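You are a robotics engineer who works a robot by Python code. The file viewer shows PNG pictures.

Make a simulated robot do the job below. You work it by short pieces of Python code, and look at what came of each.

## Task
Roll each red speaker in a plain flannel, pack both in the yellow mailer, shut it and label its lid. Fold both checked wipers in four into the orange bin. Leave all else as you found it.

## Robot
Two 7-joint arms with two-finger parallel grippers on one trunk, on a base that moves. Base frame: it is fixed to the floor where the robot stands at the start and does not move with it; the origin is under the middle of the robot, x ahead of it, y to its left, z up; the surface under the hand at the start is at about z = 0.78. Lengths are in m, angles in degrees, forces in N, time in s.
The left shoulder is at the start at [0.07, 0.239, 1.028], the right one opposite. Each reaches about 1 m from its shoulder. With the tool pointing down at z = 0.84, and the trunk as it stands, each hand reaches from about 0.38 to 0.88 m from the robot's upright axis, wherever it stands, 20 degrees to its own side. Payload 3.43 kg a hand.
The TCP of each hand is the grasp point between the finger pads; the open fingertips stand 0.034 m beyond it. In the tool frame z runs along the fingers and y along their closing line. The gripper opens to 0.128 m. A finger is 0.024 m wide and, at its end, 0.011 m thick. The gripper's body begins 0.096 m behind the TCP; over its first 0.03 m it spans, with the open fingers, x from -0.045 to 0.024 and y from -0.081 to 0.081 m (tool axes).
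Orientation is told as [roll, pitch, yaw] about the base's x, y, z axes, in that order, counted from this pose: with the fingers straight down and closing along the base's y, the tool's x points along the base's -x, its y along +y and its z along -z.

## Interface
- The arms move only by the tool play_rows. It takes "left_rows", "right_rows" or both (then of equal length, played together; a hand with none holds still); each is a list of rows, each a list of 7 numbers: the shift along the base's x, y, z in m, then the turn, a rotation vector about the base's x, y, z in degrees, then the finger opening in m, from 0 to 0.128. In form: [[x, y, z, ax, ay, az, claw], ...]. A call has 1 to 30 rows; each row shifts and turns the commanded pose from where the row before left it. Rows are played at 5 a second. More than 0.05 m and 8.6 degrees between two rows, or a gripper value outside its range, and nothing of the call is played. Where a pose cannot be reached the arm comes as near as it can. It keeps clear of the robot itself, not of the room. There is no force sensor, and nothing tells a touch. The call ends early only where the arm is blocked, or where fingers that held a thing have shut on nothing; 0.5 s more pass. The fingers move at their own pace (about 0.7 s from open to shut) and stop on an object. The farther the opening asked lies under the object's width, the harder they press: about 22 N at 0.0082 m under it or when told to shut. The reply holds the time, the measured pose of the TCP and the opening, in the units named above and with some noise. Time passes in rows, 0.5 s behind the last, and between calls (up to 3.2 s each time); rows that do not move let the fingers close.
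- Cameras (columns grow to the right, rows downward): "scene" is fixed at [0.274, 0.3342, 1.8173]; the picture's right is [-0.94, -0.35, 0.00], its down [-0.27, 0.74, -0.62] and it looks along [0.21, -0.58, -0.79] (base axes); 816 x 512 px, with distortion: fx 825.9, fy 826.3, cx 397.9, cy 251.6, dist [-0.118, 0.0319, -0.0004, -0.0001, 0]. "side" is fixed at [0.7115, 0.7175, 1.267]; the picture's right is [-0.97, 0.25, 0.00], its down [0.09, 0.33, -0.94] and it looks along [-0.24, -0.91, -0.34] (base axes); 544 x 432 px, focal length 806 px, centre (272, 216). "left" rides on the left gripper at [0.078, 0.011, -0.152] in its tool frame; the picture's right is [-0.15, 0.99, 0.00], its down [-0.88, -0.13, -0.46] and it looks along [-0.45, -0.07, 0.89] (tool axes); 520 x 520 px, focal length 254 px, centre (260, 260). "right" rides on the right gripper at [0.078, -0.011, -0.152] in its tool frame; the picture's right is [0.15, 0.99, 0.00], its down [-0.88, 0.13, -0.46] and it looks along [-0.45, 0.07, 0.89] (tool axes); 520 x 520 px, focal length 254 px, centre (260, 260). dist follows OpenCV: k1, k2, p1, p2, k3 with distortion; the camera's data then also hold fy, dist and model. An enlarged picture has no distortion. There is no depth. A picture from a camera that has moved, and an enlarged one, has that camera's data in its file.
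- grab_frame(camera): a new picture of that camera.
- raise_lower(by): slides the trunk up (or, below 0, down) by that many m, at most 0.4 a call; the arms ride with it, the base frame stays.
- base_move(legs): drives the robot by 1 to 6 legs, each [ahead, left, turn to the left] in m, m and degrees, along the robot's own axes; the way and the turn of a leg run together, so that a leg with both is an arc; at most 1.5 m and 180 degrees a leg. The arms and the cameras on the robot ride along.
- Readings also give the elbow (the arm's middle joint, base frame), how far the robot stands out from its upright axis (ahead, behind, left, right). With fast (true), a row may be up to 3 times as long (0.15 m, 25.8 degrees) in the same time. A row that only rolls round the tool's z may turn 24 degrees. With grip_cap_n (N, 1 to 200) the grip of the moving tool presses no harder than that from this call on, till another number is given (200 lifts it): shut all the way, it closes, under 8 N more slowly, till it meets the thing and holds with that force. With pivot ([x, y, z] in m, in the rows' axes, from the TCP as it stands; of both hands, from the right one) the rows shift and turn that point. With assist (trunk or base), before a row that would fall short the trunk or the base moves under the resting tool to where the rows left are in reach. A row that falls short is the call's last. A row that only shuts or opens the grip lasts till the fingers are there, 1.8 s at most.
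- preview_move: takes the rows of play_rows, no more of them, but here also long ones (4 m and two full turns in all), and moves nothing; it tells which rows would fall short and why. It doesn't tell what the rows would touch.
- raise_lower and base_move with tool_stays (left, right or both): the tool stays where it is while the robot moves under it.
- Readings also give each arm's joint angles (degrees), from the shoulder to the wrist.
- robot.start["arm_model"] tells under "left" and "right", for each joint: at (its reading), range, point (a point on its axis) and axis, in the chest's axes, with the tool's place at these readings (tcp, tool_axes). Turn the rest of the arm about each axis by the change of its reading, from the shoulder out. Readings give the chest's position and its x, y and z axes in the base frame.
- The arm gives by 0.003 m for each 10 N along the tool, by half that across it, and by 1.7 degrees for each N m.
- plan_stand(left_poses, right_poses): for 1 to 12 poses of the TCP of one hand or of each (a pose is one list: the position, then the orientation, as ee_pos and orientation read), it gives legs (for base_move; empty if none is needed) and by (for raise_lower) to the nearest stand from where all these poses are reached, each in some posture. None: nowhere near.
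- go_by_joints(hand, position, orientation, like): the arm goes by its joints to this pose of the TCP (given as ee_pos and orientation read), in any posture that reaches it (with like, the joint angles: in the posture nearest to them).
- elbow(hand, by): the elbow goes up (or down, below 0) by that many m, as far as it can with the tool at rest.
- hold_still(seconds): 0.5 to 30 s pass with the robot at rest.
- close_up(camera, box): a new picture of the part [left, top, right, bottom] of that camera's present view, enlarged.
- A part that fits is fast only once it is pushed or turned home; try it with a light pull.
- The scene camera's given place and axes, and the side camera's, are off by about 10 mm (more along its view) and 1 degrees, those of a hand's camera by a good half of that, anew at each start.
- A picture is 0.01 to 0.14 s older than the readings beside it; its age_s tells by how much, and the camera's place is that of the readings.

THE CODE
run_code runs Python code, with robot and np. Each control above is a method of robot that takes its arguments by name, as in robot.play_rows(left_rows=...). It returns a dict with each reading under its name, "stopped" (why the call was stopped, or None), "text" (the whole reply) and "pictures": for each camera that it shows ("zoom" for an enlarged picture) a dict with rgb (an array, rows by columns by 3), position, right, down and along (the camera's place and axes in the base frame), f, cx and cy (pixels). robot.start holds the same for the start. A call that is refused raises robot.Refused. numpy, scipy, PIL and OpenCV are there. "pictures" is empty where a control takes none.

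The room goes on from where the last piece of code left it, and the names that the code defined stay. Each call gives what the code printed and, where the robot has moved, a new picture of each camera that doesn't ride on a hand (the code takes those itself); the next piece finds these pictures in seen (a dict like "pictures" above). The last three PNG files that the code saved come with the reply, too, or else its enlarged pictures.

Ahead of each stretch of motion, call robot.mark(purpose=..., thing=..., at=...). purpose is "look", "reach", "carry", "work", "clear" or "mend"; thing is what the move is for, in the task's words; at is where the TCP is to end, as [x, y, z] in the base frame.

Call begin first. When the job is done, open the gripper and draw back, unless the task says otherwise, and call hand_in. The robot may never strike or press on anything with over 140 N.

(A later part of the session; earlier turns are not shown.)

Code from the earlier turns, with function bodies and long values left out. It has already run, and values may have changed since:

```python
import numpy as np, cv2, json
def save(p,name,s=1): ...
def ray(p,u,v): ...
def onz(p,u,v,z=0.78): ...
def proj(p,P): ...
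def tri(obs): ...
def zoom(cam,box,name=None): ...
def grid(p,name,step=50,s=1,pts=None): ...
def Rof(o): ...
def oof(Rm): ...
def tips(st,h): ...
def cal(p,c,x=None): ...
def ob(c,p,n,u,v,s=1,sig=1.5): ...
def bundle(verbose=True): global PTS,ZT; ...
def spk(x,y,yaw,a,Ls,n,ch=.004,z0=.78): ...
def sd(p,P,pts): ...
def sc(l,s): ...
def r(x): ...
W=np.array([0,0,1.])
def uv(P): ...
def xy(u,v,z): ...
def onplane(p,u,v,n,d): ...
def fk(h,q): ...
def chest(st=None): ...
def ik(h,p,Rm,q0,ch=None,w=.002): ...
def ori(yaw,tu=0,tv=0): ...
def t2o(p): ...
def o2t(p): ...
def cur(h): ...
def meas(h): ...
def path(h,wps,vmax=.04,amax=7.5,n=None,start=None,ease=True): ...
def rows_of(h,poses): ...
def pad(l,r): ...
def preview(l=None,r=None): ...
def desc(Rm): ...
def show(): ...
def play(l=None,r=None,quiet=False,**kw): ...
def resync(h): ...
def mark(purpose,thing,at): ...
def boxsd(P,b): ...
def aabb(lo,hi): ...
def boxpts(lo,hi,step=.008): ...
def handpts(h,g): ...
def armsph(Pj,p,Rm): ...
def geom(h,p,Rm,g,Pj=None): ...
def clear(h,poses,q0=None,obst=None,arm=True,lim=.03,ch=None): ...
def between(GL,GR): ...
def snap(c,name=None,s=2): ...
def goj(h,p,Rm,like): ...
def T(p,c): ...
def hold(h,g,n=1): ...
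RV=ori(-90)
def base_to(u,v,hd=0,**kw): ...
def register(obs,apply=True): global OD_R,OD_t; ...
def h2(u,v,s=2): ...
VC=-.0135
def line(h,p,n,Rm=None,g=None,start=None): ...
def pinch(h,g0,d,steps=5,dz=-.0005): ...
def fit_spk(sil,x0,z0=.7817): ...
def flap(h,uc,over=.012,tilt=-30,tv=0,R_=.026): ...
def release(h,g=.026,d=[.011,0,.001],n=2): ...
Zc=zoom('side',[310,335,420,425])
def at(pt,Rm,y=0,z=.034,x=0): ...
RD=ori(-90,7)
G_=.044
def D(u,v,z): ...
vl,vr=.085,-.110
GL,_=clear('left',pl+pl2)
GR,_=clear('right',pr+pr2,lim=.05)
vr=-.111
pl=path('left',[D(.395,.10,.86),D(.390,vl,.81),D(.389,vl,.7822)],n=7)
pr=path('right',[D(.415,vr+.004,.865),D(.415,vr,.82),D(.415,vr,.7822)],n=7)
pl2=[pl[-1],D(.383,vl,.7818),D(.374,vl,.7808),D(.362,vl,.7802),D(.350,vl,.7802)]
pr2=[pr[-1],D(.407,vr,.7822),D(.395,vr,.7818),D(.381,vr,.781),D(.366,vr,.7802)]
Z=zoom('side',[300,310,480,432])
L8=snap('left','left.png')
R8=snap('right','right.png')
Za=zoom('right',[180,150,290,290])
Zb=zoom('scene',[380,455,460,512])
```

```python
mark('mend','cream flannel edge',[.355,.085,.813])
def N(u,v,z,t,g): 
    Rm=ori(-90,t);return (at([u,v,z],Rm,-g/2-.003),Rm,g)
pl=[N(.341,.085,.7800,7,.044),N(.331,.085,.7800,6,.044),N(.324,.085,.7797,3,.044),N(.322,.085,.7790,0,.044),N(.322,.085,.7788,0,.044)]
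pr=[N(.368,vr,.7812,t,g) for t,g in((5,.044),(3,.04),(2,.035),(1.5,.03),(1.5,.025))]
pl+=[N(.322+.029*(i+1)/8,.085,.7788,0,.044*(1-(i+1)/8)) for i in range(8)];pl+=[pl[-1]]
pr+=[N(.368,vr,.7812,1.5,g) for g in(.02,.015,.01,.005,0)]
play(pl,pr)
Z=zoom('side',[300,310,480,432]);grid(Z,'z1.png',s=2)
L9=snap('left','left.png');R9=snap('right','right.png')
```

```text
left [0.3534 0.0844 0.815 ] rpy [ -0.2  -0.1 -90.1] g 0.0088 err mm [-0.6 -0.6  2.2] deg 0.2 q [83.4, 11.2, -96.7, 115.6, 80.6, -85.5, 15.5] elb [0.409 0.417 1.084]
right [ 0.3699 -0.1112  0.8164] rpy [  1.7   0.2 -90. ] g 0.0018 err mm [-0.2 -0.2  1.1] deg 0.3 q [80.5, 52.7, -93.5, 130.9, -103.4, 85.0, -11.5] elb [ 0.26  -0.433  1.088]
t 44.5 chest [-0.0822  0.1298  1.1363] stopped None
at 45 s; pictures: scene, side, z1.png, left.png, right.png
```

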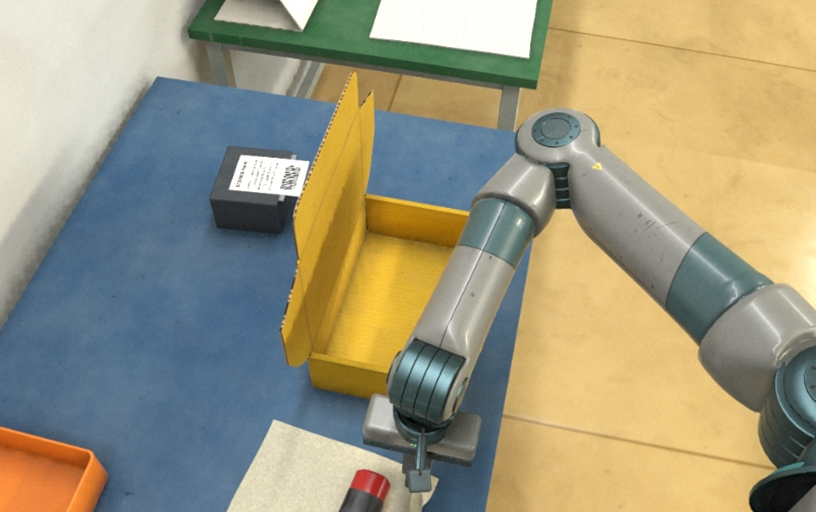

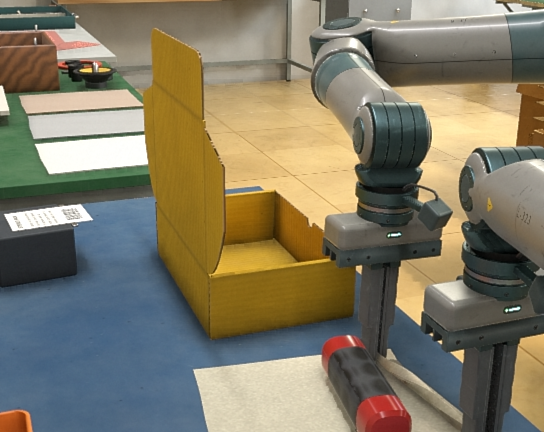

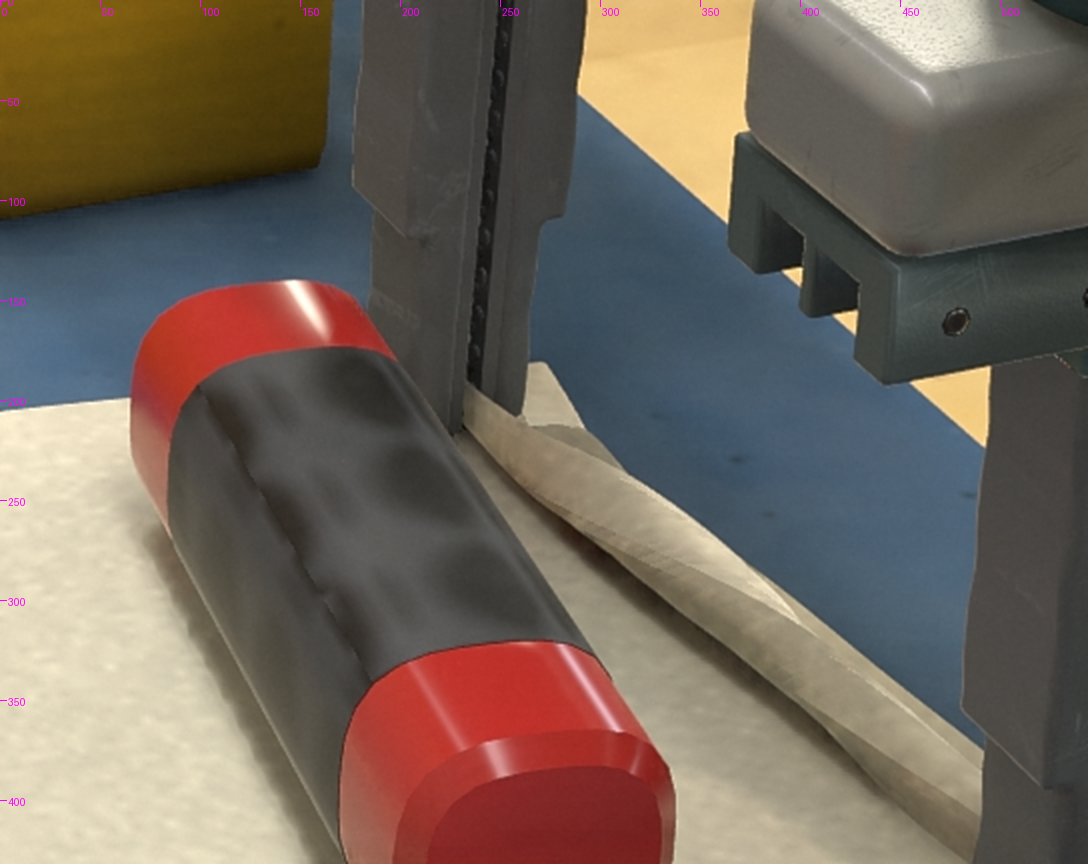

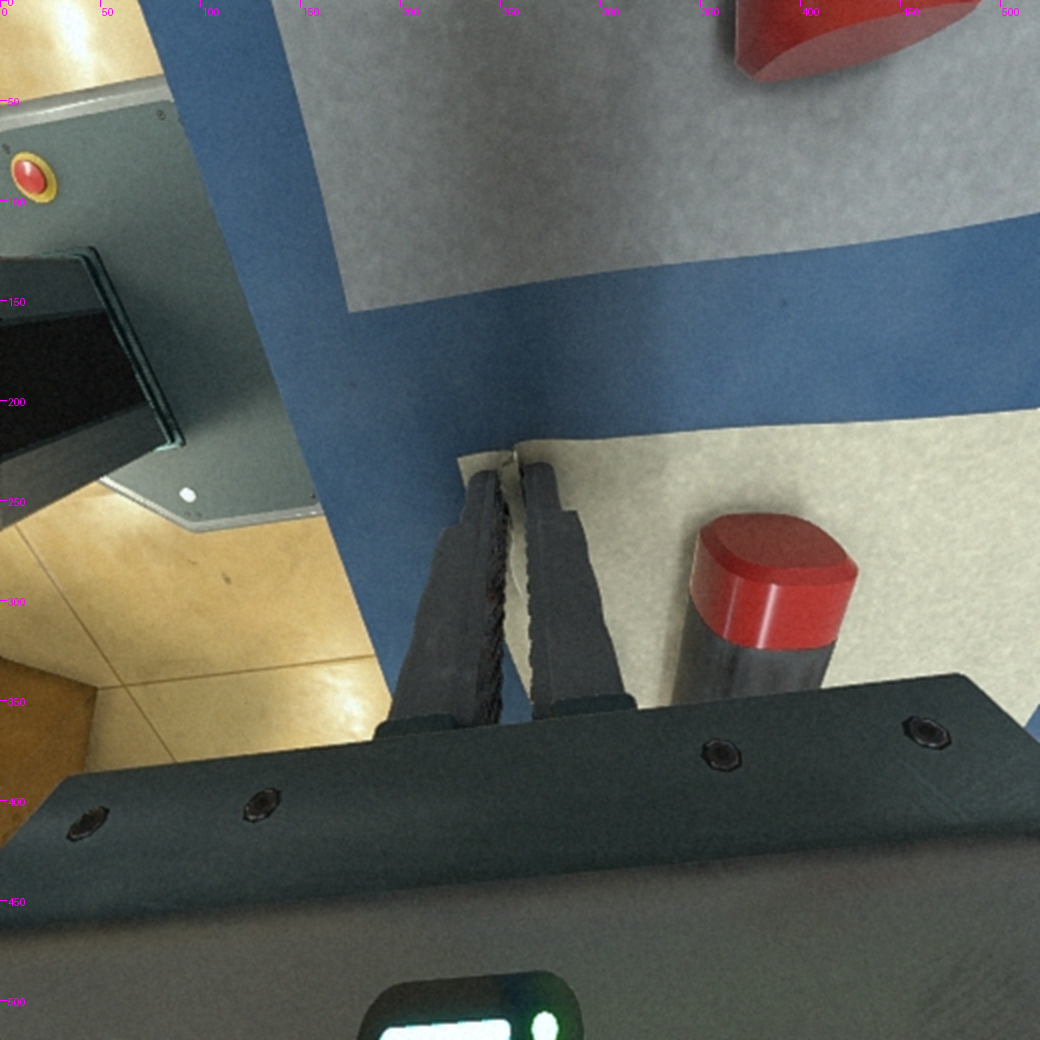

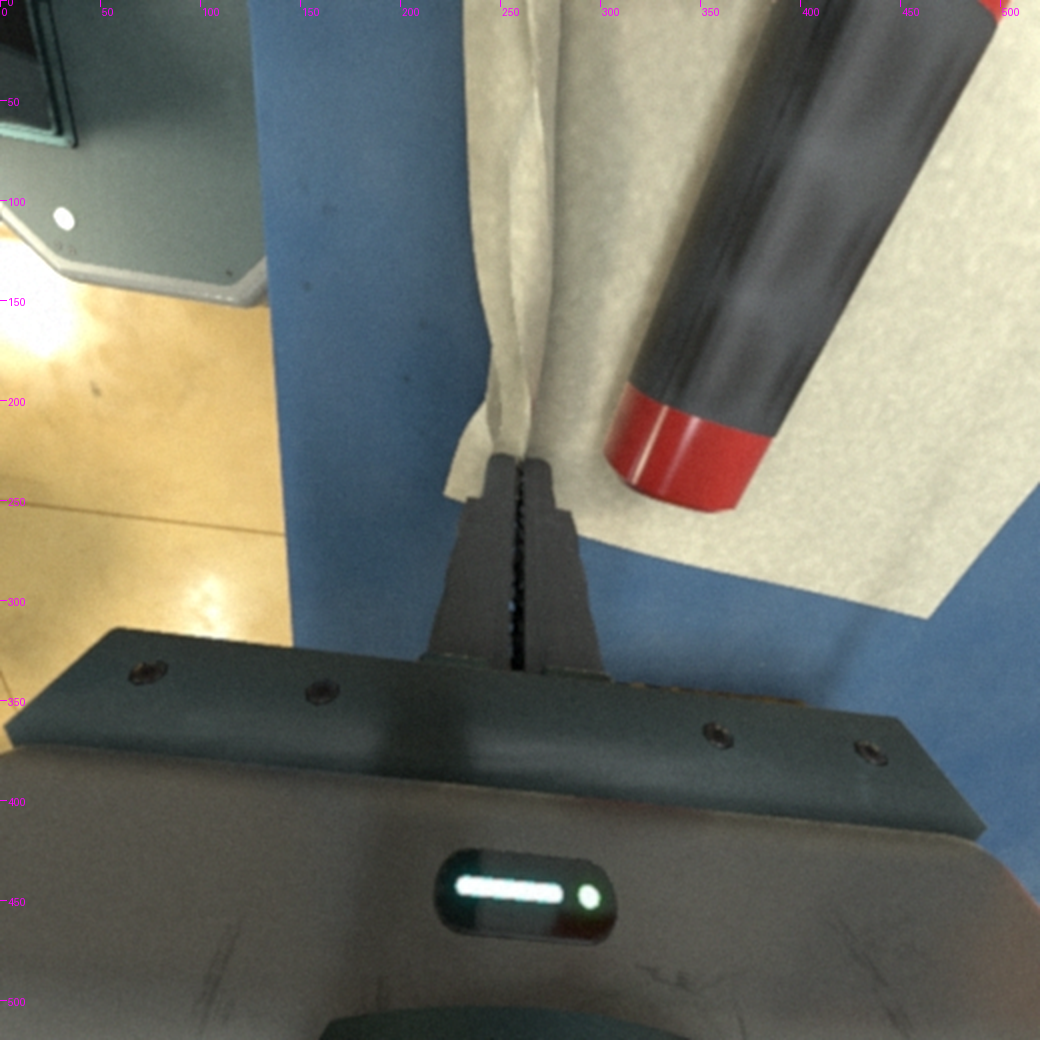

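```python
Za=zoom('left',[215,200,305,290]);grid(Za,'z1.png',s=1.8)
for n,a in dict(FR=(929,618),far=(1040,483),bot=(443,494),side=(580,536)).items(): print(n,onz(T(R9,'right'),*h2(*a),.782))
for n,a in dict(NL=(457,459),b=(530,440),s=(1040,409),far=(1028,725)).items(): print(n,onz(T(L9,'left'),*h2(*a),.782))
xs=fit_spk([(T(R9,'right'),sc([(604,450),(628,383),(780,5),(997,22),(775,435),(735,508),(705,512)],2)),(T(L9,'left'),sc([(700,530),(760,513),(857,570),(836,643),(822,686),(691,590)],2))],[.43,VC,1.45])
print(robot.grab_frame(camera='left').keys())
```

```text
FR [ 0.5761 -0.1545  0.782 ]
far [ 0.5866 -0.0821  0.782 ]
bot [ 0.3406 -0.1206  0.782 ]
side [ 0.4004 -0.1325  0.782 ]
NL [0.3327 0.1032 0.782 ]
b [0.3605 0.1063 0.782 ]
s [0.5405 0.0898 0.782 ]
far [ 0.5818 -0.0756  0.782 ]
speaker [ 0.4305 -0.0148] 82.78763859862607 rms 2.4243510286670586
dict_keys(['stopped', 'text', 'taken', 'pictures'])
at 45 s; pictures: z1.png
```

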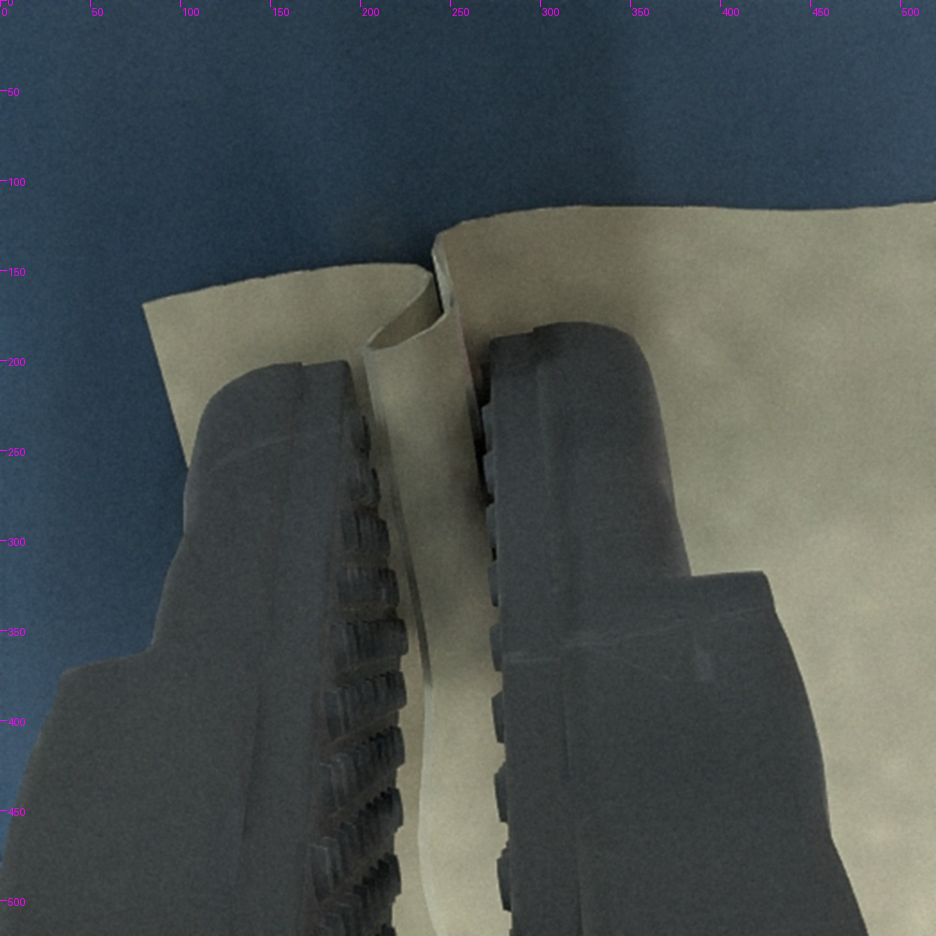

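```python
def flap2(h,xs,Lf,hd,tu,tv,dl=.041,R_=.026,endz=.822):
    p,Rm,_=meas(h);tip=p+Rm[:,2]*.034;e=np.array([np.cos(hd),np.sin(hd),0])
    n=np.array([np.sin(xs[2]),-np.cos(xs[2]),0]);s0=(np.array([xs[0],xs[1],0])-tip)@n/(e@n)
    c=tip+e*s0;c[2]=.7812+R_;w=[];Y=-90+np.degrees(hd)
    def add(du,dz,t):
        Rm=ori(-90+np.degrees(hd)*t,tu*t,tv*t);w.append((at(c+e*du+W*dz,Rm),Rm,0))
    for ph,sl,t in((22,.003,.05),(48,.004,.2),(75,.004,.4),(100,.003,.6),(130,0,.8)):
        a=np.radians(ph);l=Lf-sl-R_*a
        if ph<30: l=min(l,s0-R_*a+.003)
        elif ph<50: l=min(l,s0-R_*a+.02)
        add(-R_*np.sin(a)-l*np.cos(a),-R_*np.cos(a)+l*np.sin(a),t)
    b=Lf-.08
    add(b+.02,R_+.009,1);add(b+.05,R_+.008,1);add(b+2*dl-.003,R_+.004,1)
    add(dl+min(b+dl-.004,.048),endz-c[2],1)
    print(h,'s0',s0,'tips',[(q+Rm[:,2]*.034).round(3).tolist() for q,Rm,_ in w[-3:]]);return w
for tu,tv in((0,-16),(10,-14),(14,-10)):
    pl=path('left',flap2('left',xs,.087,np.radians(-5),tu,tv),n=16);pr=path('right',flap2('right',xs,.102,np.radians(-5),tu,tv,endz=.816),n=16)
    GL,_=clear('left',pl);GR,_=clear('right',pr,lim=.05);between(GL,GR)
```

```text
left s0 0.08915146911634182 tips [[0.499, 0.072, 0.841], [0.528, 0.069, 0.837], [0.527, 0.069, 0.822]]
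right s0 0.0470965426381654 tips [[0.49, -0.121, 0.841], [0.518, -0.124, 0.837], [0.506, -0.123, 0.816]]
left n 16 {('fing', 'table'): (0.0075, 0)} ikerr 0.0 q [ 82.  17. -87.  90.  87. -75. -21.]
right n 16 {('fing', 'table'): (0.0105, 0), ('fing', 'wings'): (0.0224, 13), ('body', 'wings'): (0.0184, 13), ('arm', 'lid'): (0.0424, 13), ('arm', 'wings'): (0.0428, 15), ('arm', 'wings2'): (0.0481, 15)} ikerr 0.0 q [  88.   37.  -97.  103. -100.   97.  -19.]
hand to hand (0.0341, 14, 'body', 'cam')
left s0 0.08915146911634182 tips [[0.499, 0.072, 0.841], [0.528, 0.069, 0.837], [0.527, 0.069, 0.822]]
right s0 0.0470965426381654 tips [[0.49, -0.121, 0.841], [0.518, -0.124, 0.837], [0.506, -0.123, 0.816]]
left n 16 {('fing', 'table'): (0.0073, 0)} ikerr 0.0 q [ 84.  17. -91.  99.  76. -73. -10.]
right n 16 {('fing', 'table'): (0.0104, 0), ('fing', 'wings'): (0.0236, 13), ('body', 'wings'): (0.0225, 13)} ikerr 0.0 q [  87.   41.  -96.  113. -109.   94.  -14.]
hand to hand (0.0369, 14, 'body', 'cam')
left s0 0.08915146911634182 tips [[0.499, 0.072, 0.841], [0.528, 0.069, 0.837], [0.527, 0.069, 0.822]]
right s0 0.0470965426381654 tips [[0.49, -0.121, 0.841], [0.518, -0.124, 0.837], [0.506, -0.123, 0.816]]
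left n 16 {('fing', 'table'): (0.0073, 0)} ikerr 0.0 q [ 86.  15. -94. 101.  72. -76.  -5.]
right n 16 {('fing', 'table'): (0.0103, 0), ('fing', 'wings'): (0.0227, 13), ('body', 'wings'): (0.0208, 13)} ikerr 0.0 q [  86.   44.  -95.  117. -113.   90.  -13.]
hand to hand (0.0375, 4, 'arm', 'cam')
at 45 s; pictures: none, as the robot has not moved
```

```python
pl=path('left',flap2('left',xs,.087,np.radians(-5),6,-14),n=17);pr=path('right',flap2('right',xs,.102,np.radians(-5),6,-14,endz=.816),n=17)
GL,_=clear('left',pl);GR,_=clear('right',pr,lim=.05);preview(pl,pr)
mark('work','cream flannel over the speaker',pr[-1][0])
play(pl,pr)
Z=zoom('side',[220,300,440,432]);grid(Z,'z1.png',s=2)
L10=snap('left','left.png');R10=snap('right','right.png')
```

```text
left s0 0.08915146911634182 tips [[0.499, 0.072, 0.841], [0.528, 0.069, 0.837], [0.527, 0.069, 0.822]]
right s0 0.0470965426381654 tips [[0.49, -0.121, 0.841], [0.518, -0.124, 0.837], [0.506, -0.123, 0.816]]
left n 17 {('fing', 'table'): (0.0068, 0)} ikerr 0.0 q [ 84.  17. -90.  96.  80. -74. -14.]
right n 17 {('fing', 'table'): (0.0098, 0), ('fing', 'wings'): (0.0226, 14), ('body', 'wings'): (0.0162, 14)} ikerr 0.0 q [  87.   40.  -96.  109. -105.   94.  -16.]
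every row is in reach
left [0.5234 0.0767 0.8553] rpy [  7.5 -13.6 -95.2] g 0.0087 err mm [ 0.2 -0.7  0.5] deg 0.3 q [84.0, 17.1, -89.7, 96.9, 79.9, -74.1, -13.5] elb [0.403 0.461 1.093]
right [ 0.5027 -0.1151  0.8482] rpy [  7.  -13.3 -95. ] g 0.0018 err mm [-0.2 -0.3 -0.6] deg 0.2 q [87.3, 39.8, -95.5, 110.0, -105.0, 94.9, -15.6] elb [ 0.329 -0.362  1.117]
t 48.4 chest [-0.0808  0.1302  1.1369] stopped None
at 49 s; pictures: scene, side, z1.png, left.png, right.png
```

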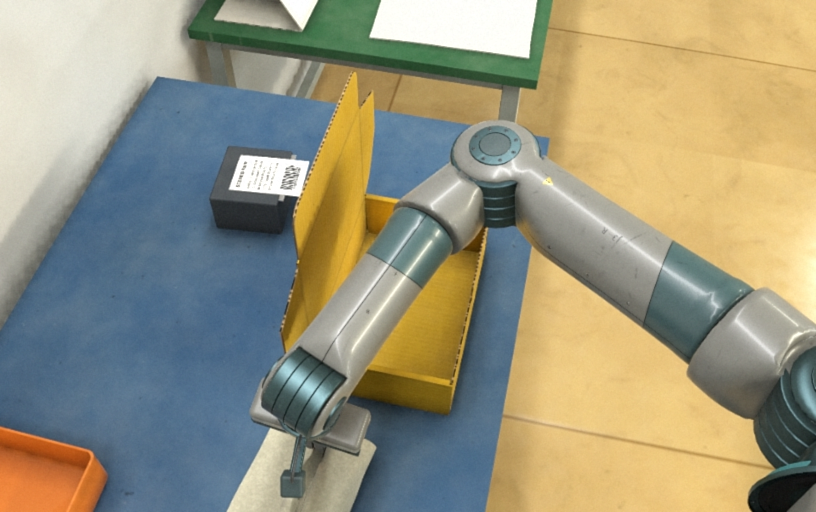

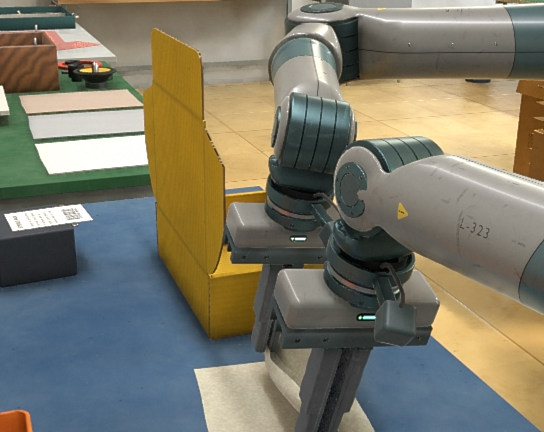

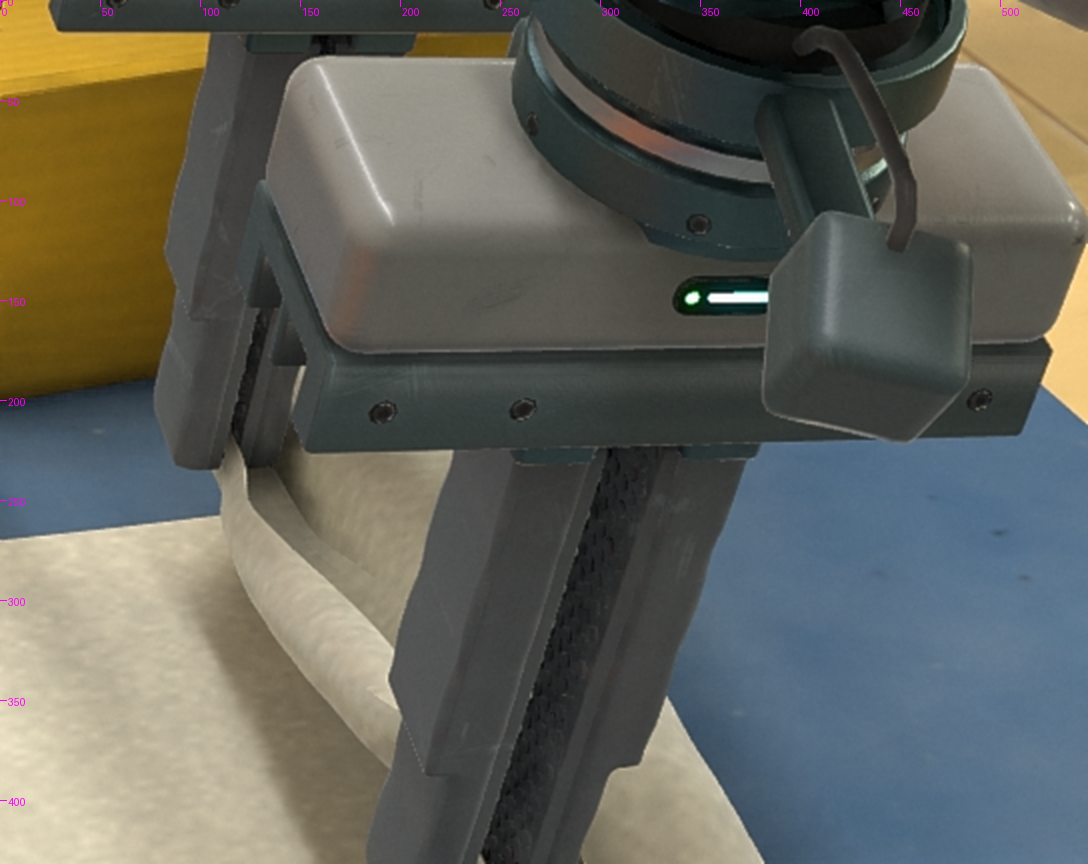

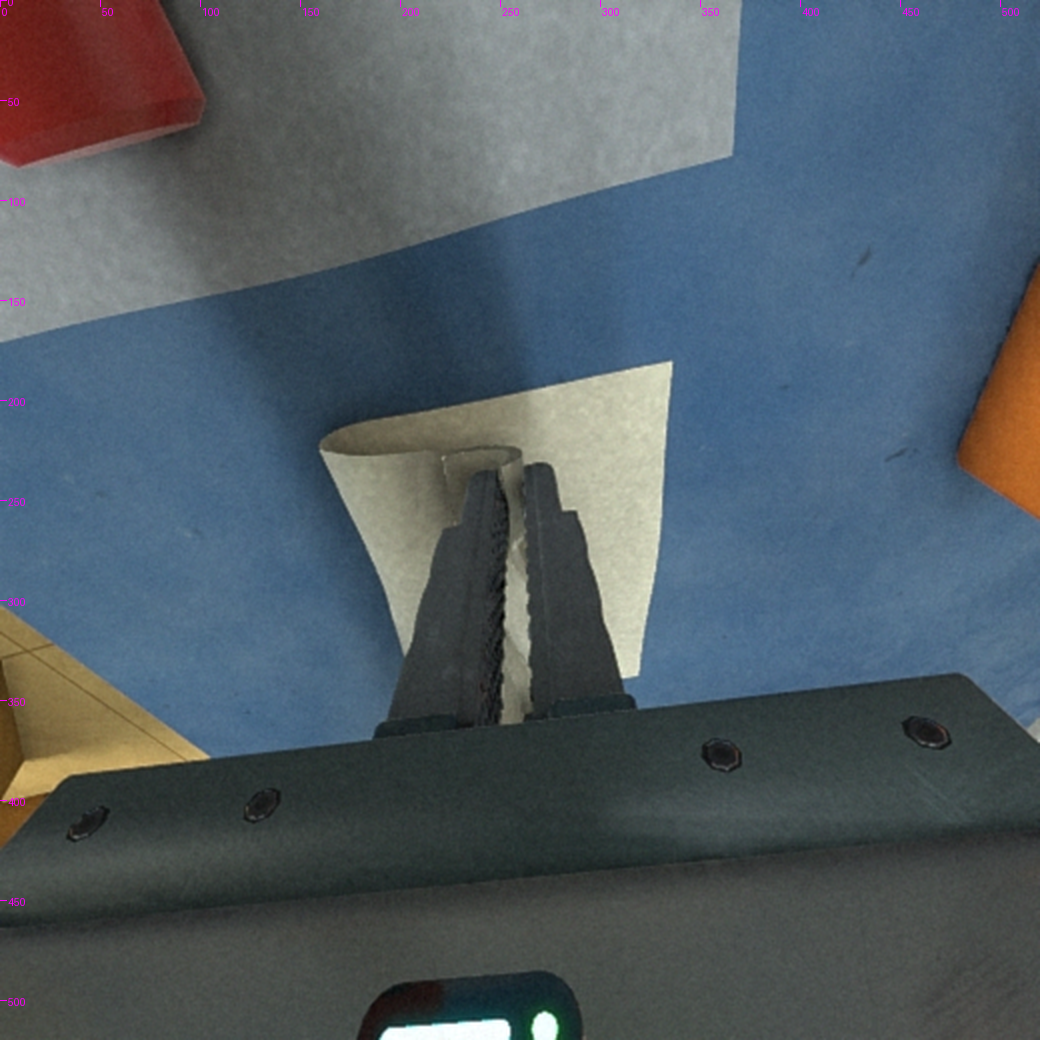

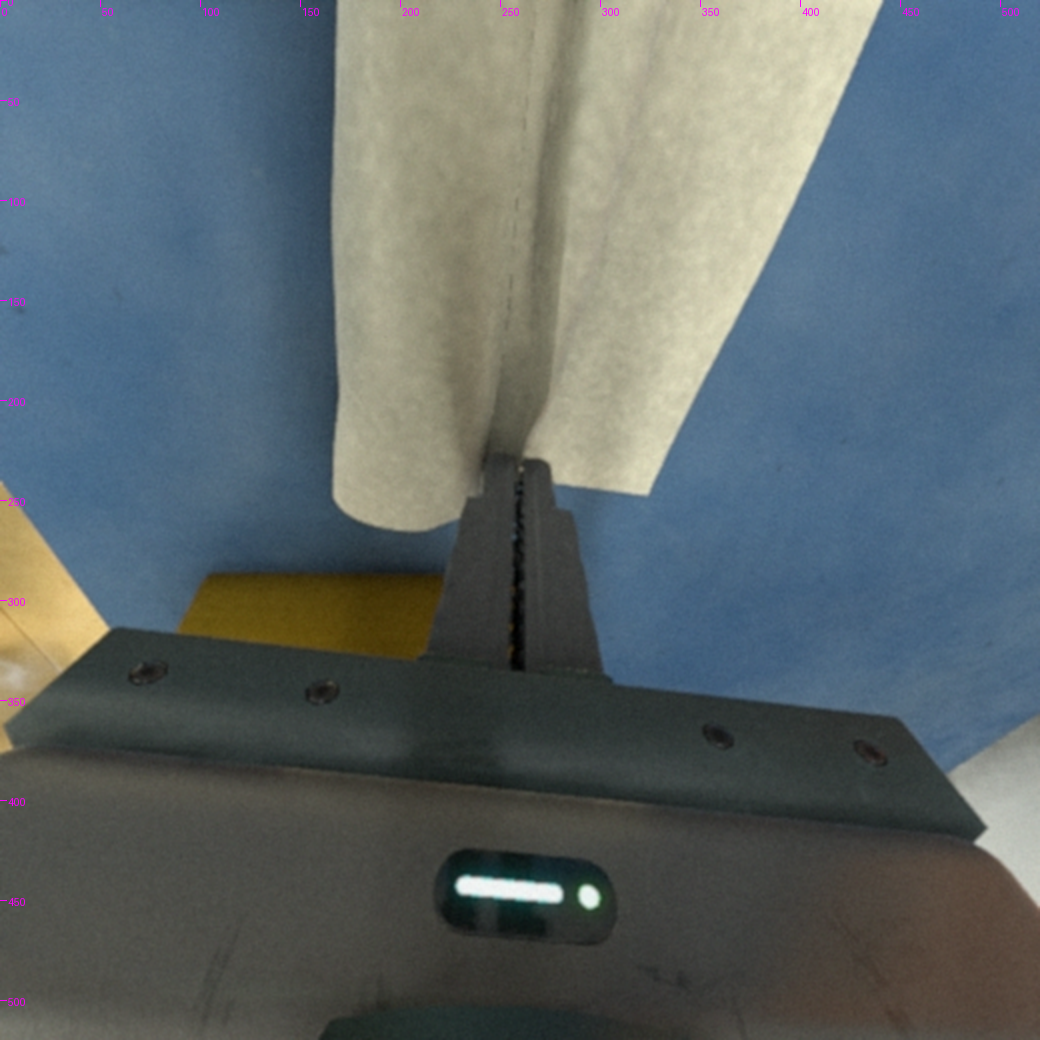

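```python
def centre_from_sil(p,px,side,R_=.0262,zc=.806):
    "px: silhouette pixels on one side (side=-1 near,+1 far); returns centre points"
    out=[]
    for u,v in px:
        o,d=ray(p,u,v);dd=np.array([d[0],d[2]]);dd/=np.linalg.norm(dd);n=np.array([-dd[1],dd[0]])
        if n[0]*side<0:n=-n
        m=2.85/1.85;sup=(abs(n[0])**m+abs(n[1])**m)**(1/m)*.0242+(R_-.0242)
        uc=(n@np.array([o[0],o[2]])-sup-n[1]*zc)/n[0];t=(zc+n[1]*sup-o[2])/d[2]
        out.append([uc,o[1]+t*d[1]])
    return np.array(out)
print(centre_from_sil(T(R10,'right'),sc([(336,5),(332,120),(331,240),(339,385),(332,495)],2),-1))
print(centre_from_sil(T(L10,'left'),sc([(320,450),(378,575),(405,655)],2),-1))
for n,a in dict(FR=(648,495),far=(882,2)).items(): print(n,onz(T(R10,'right'),*h2(*a),.781))
print('FL',onz(T(L10,'left'),*h2(672,361),.781))
Zb=zoom('scene',[220,410,400,512]);grid(Zb,'z2.png',s=1.3)
```

```text
[[ 0.4796  0.0093]
 [ 0.4755 -0.0118]
 [ 0.4711 -0.0395]
 [ 0.4667 -0.0845]
 [ 0.4571 -0.1319]]
[[ 0.4894  0.1057]
 [ 0.485   0.0427]
 [ 0.4766 -0.0123]]
FR [ 0.5776 -0.1557  0.781 ]
far [0.601  0.0249 0.781 ]
FL [0.6044 0.0848 0.781 ]
at 49 s; pictures: z2.png
```

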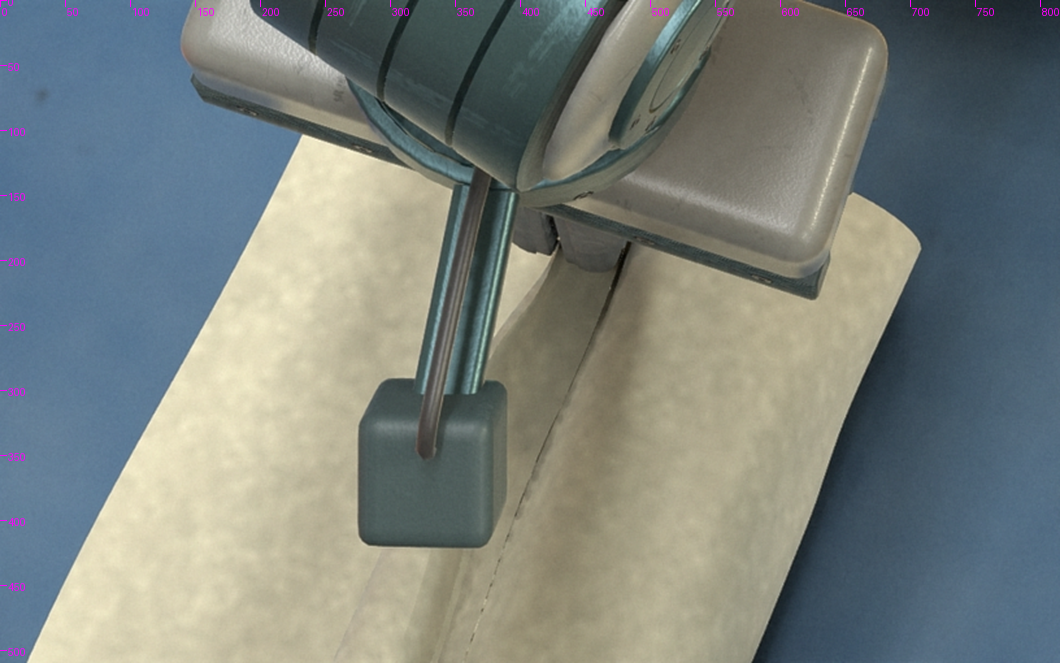

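```python
def shift(h,ds):
    p,Rm,g=cur(h);return [(p+np.array(d[:3]),Rm,d[3]) for d in ds]
l0=shift('left',[(-.003,0,-.007,0),(-.004,0,-.011,0),(.004,0,-.011,.016),(.012,0,-.008,.028)])
r0=shift('right',[(-.004,0,-.009,0),(-.006,0,-.014,0),(.002,0,-.014,.014),(.010,0,-.011,.026)])
pl=l0+path('left',[(l0[-1][0]+[.006,.012,.045],None,.03),([.47,.22,.93],RV,.04)],start=l0[-1],n=8)
pr=r0+path('right',[(r0[-1][0]+[.004,.012,.05],None,.03),([.44,-.03,.915],ori(-97.5),.032)],start=r0[-1],n=8)
GL,_=clear('left',pl);GR,_=clear('right',pr,lim=.05);between(GL,GR)
mark('clear','cream flannel',pr[-1][0])
play(pl,pr)
Z=zoom('side',[220,300,440,432]);grid(Z,'z1.png',s=2)
L11=snap('left','left.png');R11=snap('right','right.png')
```

```text
left n 12 {('fing', 'table'): (0.0259, 2)} ikerr 0.0 q [ 93.  29. -90. 108.  93. -91. -10.]
right n 12 {('fing', 'table'): (0.017, 2), ('fing', 'wings'): (0.0236, 4), ('body', 'wings'): (0.0178, 3), ('arm', 'wings'): (0.0441, 3)} ikerr 0.0 q [ 89.  38. -87. 117. -89.  93.  -5.]
hand to hand (0.0361, 1, 'body', 'cam')
left [0.4704 0.2201 0.9304] rpy [  0.   -0.2 -89.9] g 0.0393 err mm [0.4 0.1 0.4] deg 0.2 q [93.6, 29.3, -89.3, 109.0, 93.6, -91.1, -9.6] elb [0.376 0.548 1.159]
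right [ 0.4393 -0.0301  0.9148] rpy [  0.    0.  -97.2] g 0.0318 err mm [-0.7 -0.1 -0.2] deg 0.3 q [90.0, 38.4, -86.8, 117.5, -88.8, 92.8, -4.2] elb [ 0.336 -0.353  1.136]
t 51.8 chest [-0.0811  0.1307  1.1339] stopped None
at 52 s; pictures: scene, side, z1.png, left.png, right.png
```

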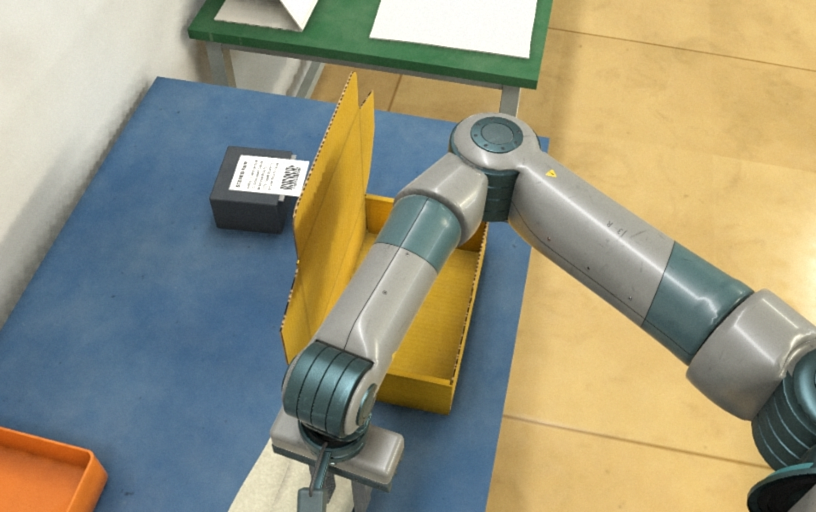

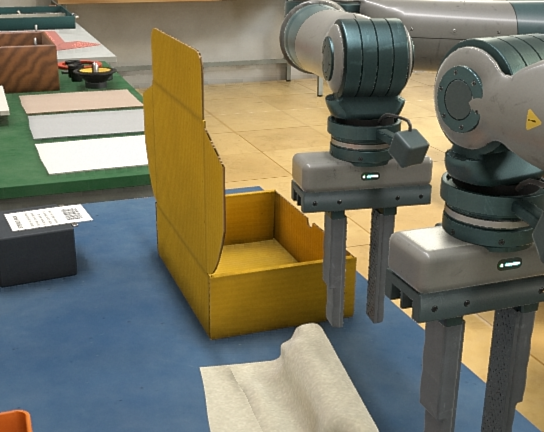

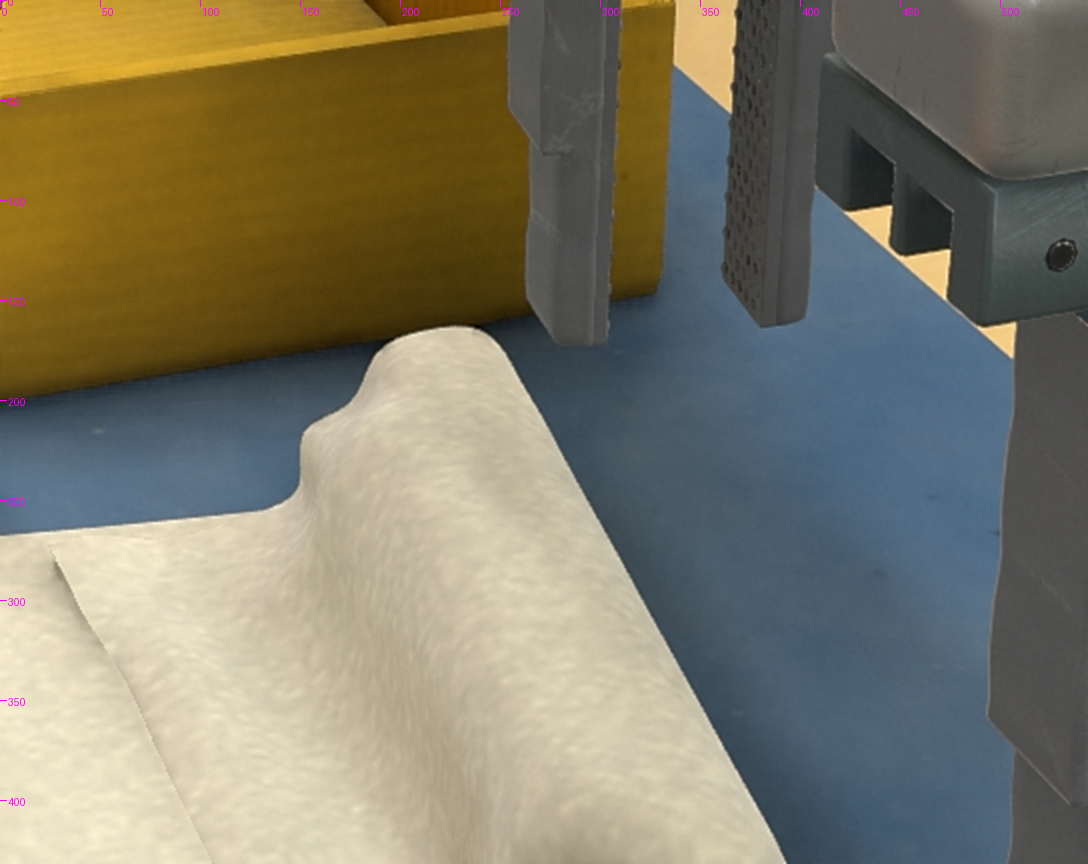

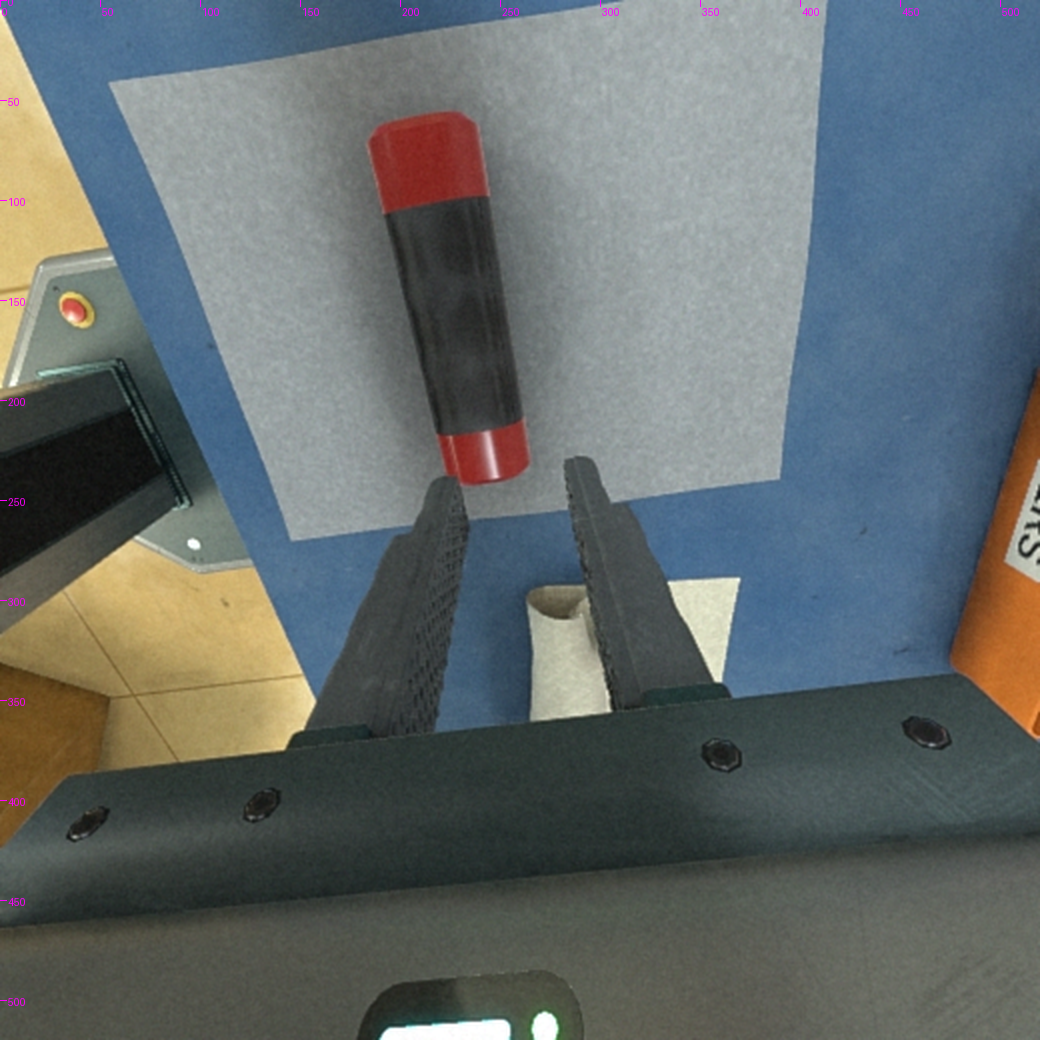

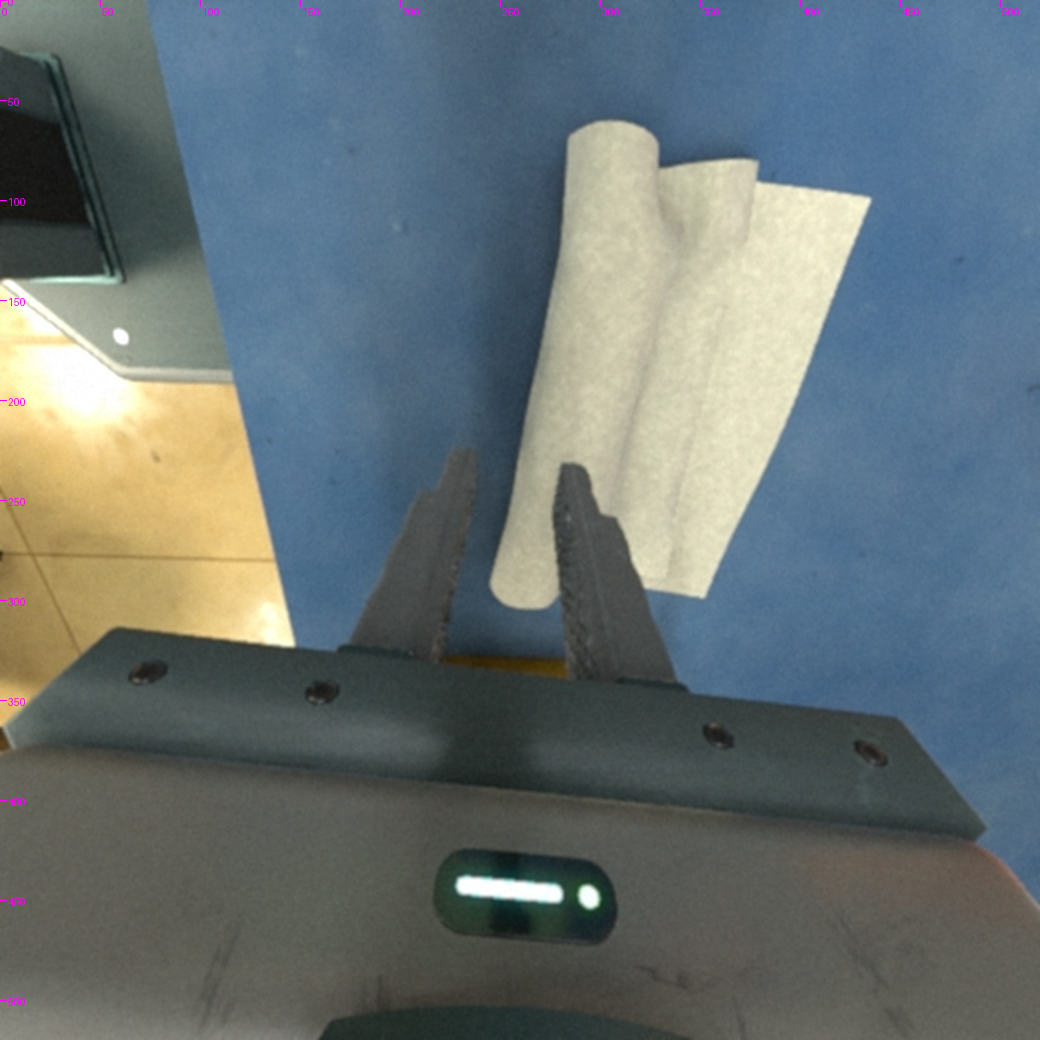

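```python
print(centre_from_sil(T(R11,'right'),sc([(561,245),(541,350),(527,410),(517,470),(505,525)],2),-1))
print(centre_from_sil(T(Z,'side'),sc([(570,470),(640,600),(715,735),(785,860)],2),-1))
for n,a in dict(FR=(706,597),FL=(871,198),e1=(722,320),e2=(675,500),e3=(670,570),foot=(650,360)).items(): print(n,onz(T(R11,'right'),*h2(*a),.782))
def sup_pts(a,n=2.85,N=720):
    t=np.linspace(0,2*np.pi,N,endpoint=False);c=np.cos(t);s=np.sin(t);r_=a/(abs(c)**n+abs(s)**n)**(1/n);return np.c_[r_*c,r_*s]
def rack_profile(tc=.0012,g=.032,rho=.004,th=np.arange(0,181,1.)):
    "fingertip midpoint (du,z) for roll angle th; centre du=0 at th=90"
    P=sup_pts(.0242+tc);half=g/2+.005;out=[];prev=None;s=0;cs=[]
    for a in np.radians(th):
        Q=P@np.array([[np.cos(a),-np.sin(a)],[np.sin(a),np.cos(a)]]);h=-Q[:,1].min();s+=h*np.radians(1);cs.append((s,h,Q))
    s90=cs[90][0]
    def dist(Q,psi):
        d=np.array([np.sin(psi),np.cos(psi)]);al=Q@d;pe=Q@np.array([d[1],-d[0]]);m=(abs(pe)<rho)&(al>0);return (al[m]+np.sqrt(rho**2-pe[m]**2)).max()
    ps=np.radians(np.arange(20,70,.2));psi0=ps[np.argmin([abs(dist(cs[90][2],p)*np.sin(p)-half) for p in ps])]
    k=.0272/(.0272+rho)
    for t,(s,h,Q) in zip(th,cs):
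        if t<=90: psi=psi0+k*np.radians(t-90);off=-half
        else: psi=-psi0+k*np.radians(t-90);off=half
        d=dist(Q,psi);out.append((s-s90+d*np.sin(psi)+off,.7805+h+d*np.cos(psi)-rho,s-s90))
    return np.array(out),np.degrees(psi0)
RP,p0=rack_profile();print(p0);print(np.c_[np.arange(0,181,15),RP[::15]])
```

```text
[[ 0.4827  0.0565]
 [ 0.4751  0.01  ]
 [ 0.4688 -0.0205]
 [ 0.464  -0.0543]
 [ 0.4576 -0.0888]]
[[ 0.4627 -0.0679]
 [ 0.4714 -0.0136]
 [ 0.4791  0.0367]
 [ 0.4853  0.0785]]
FR [ 0.57   -0.1552  0.782 ]
FL [0.6058 0.0797 0.782 ]
e1 [0.5452 0.0236 0.782 ]
e2 [ 0.5369 -0.0819  0.782 ]
e3 [ 0.5417 -0.1337  0.782 ]
foot [0.5098 0.0024 0.782 ]
40.799999999999926
[[  0.      -0.083    0.8272  -0.0425]
 [ 15.      -0.07     0.8322  -0.0357]
 [ 30.      -0.056    0.8357  -0.0286]
 [ 45.      -0.0413   0.8368  -0.0212]
 [ 60.      -0.0268   0.8354  -0.0139]
 [ 75.      -0.0128   0.8315  -0.0068]
 [ 90.      -0.       0.8262   0.    ]
 [105.       0.0128   0.8315   0.0068]
 [120.       0.0268   0.8354   0.0139]
 [135.       0.0414   0.8368   0.0213]
 [150.       0.056    0.8357   0.0286]
 [165.       0.0701   0.8322   0.0357]
 [180.       0.083    0.8272   0.0425]]
at 52 s; pictures: none, as the robot has not moved
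```

```python
def rack(c,hd,ths,pen=.0028,g=.032,dz=0):
    "c: roll centre (u,v) at th=90; hd rolling heading in deg"
    e=np.array([np.cos(np.radians(hd)),np.sin(np.radians(hd)),0]);Rm=ori(-90+hd);o=[]
    for t in ths:
        du=np.interp(t,np.arange(181),RP[:,0]);z=np.interp(t,np.arange(181),RP[:,1])
        o.append((np.array([c[0],c[1],z+.034-pen+dz])+e*du,Rm,g))
    return o
cC=np.array([.4705,-.018]);hdC=-8.7
s1=rack(cC,hdC,[90,80,65,48,30,15,6,6,15,30,45,60,75,90,90,105,120,135,150,163])
e_=np.array([np.cos(np.radians(hdC)),np.sin(np.radians(hdC))])
s2=rack(cC+e_*.087,hdC,[0,0,15,30,45,60,75,90,90,105,120,135,150,163],dz=.001)
pr=path('right',[(s1[0][0]+[0,0,.02],s1[0][1],.032),s1[0]],n=5)
clear('right',pr+s1+s2,lim=.05)
mark('reach','cream roll',s1[0][0])
play(None,pr)
```

```text
right n 39 {('fing', 'table'): (0.0434, 4), ('arm', 'lid'): (-0.0027, 38), ('arm', 'wings'): (0.0307, 38), ('arm', 'wings2'): (0.0206, 38)} ikerr 0.0 q [ 86.  27. -89.  76. -93.  89. -32.]
left [0.4697 0.22   0.9309] rpy [  0.   -0.1 -89.9] g 0.0393 err mm [-0.3  0.   0.9] deg 0.1 q [93.6, 29.2, -89.3, 109.0, 93.6, -91.1, -9.6] elb [0.377 0.547 1.16 ]
right [ 0.4708 -0.0176  0.8623] rpy [  0.5   0.2 -98.5] g 0.0323 err mm [0.3 0.4 4.9] deg 0.6 q [85.3, 35.6, -89.0, 111.1, -94.9, 89.4, -6.4] elb [ 0.346 -0.335  1.105]
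t 53.2 chest [-0.0818  0.131   1.1342] stopped None
at 53 s; pictures: scene, side
```

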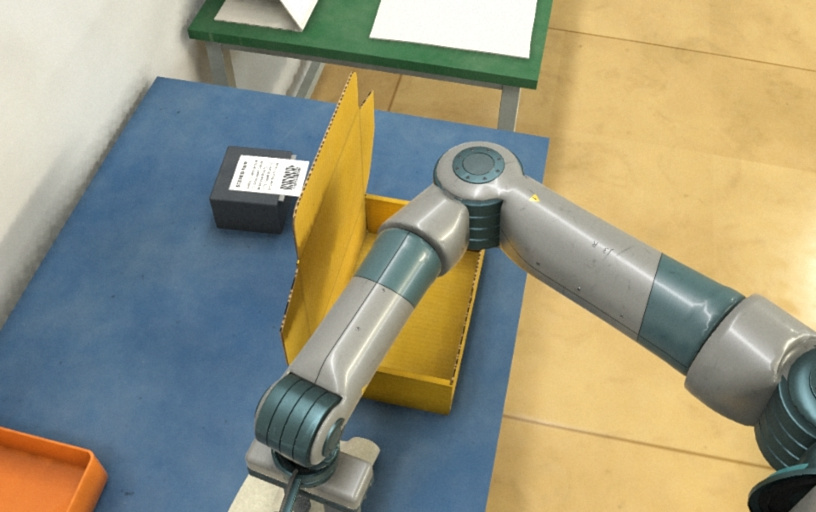

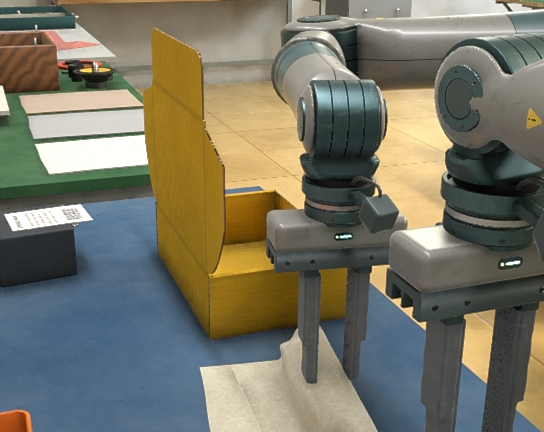

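```python
def rack_profile(tc=.001,g=.032):
    P=sup_pts(.0242+tc,N=1440);a=np.linspace(0,np.pi/2,12)
    f=np.r_[np.c_[np.linspace(0,.006,13),np.zeros(13)],np.c_[.006+.005*np.sin(a),.005-.005*np.cos(a)]]+[g/2,0];F=np.r_[f,f*[-1,1]]
    def state(t):
        a=np.radians(t);Q=P@np.array([[np.cos(a),-np.sin(a)],[np.sin(a),np.cos(a)]]);h=-Q[:,1].min()
        top=Q[(Q[:,1]>0)];top=top[np.argsort(top[:,0])];return h,top
    out={};u=0;s=0
    for t in np.arange(90,180.1,.25):
        h,top=state(t);x=F[:,0]+u-s;zz=np.interp(x,top[:,0],top[:,1],left=-1,right=-1)-F[:,1];i=zz.argmax()
        out[t]=(u,.7805+h+zz[i],s);d=np.radians(.25);u+=(h+zz[i]+F[i,1])*d;s+=h*d
    R_=np.array([out[float(t)] for t in range(90,181)]);return np.r_[R_[:0:-1]*[-1,1,-1],R_]
RP=rack_profile();print(np.c_[np.arange(0,181,15),RP[::15]])
s1=rack(cC,hdC,[90,77,62,46,30,16,6,6,16,30,45,60,75,90,105,120,135,150,163],pen=.002)
clear('right',s1,lim=.05)
mark('work','roll the speaker in the cream flannel',s1[-1][0])
play(None,s1[:8])
Z=zoom('side',[200,300,420,432]);grid(Z,'z1.png',s=2)
R12=snap('right','right.png')
```

```text
[[  0.      -0.0833   0.8272  -0.0422]
 [ 15.      -0.0703   0.832   -0.0354]
 [ 30.      -0.0563   0.8354  -0.0283]
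 [ 45.      -0.0417   0.8364  -0.0211]
 [ 60.      -0.0272   0.8355  -0.0138]
 [ 75.      -0.0131   0.8328  -0.0067]
 [ 90.       0.       0.8282   0.    ]
 [105.       0.0131   0.8328   0.0067]
 [120.       0.0272   0.8355   0.0138]
 [135.       0.0417   0.8364   0.0211]
 [150.       0.0563   0.8354   0.0283]
 [165.       0.0703   0.832    0.0354]
 [180.       0.0833   0.8272   0.0422]]
right n 19 {('fing', 'table'): (0.0462, 0), ('arm', 'lid'): (0.0347, 18), ('arm', 'wings'): (0.0457, 18), ('arm', 'wings2'): (0.0446, 18)} ikerr 0.0 q [ 86.  33. -89.  97. -94.  89. -18.]
left [0.4703 0.22   0.9304] rpy [ -0.1  -0.1 -89.9] g 0.0393 err mm [ 0.3 -0.   0.4] deg 0.2 q [93.5, 29.2, -89.4, 109.0, 93.5, -91.0, -9.6] elb [0.377 0.547 1.16 ]
right [ 0.3924 -0.0058  0.8611] rpy [  0.    0.  -98.5] g 0.0318 err mm [-0.7  0.3 -0.1] deg 0.2 q [84.7, 36.5, -89.9, 124.8, -95.4, 89.9, 6.3] elb [ 0.342 -0.341  1.103]
t 55.5 chest [-0.0811  0.1308  1.1358] stopped None
at 56 s; pictures: scene, side, z1.png, right.png
```

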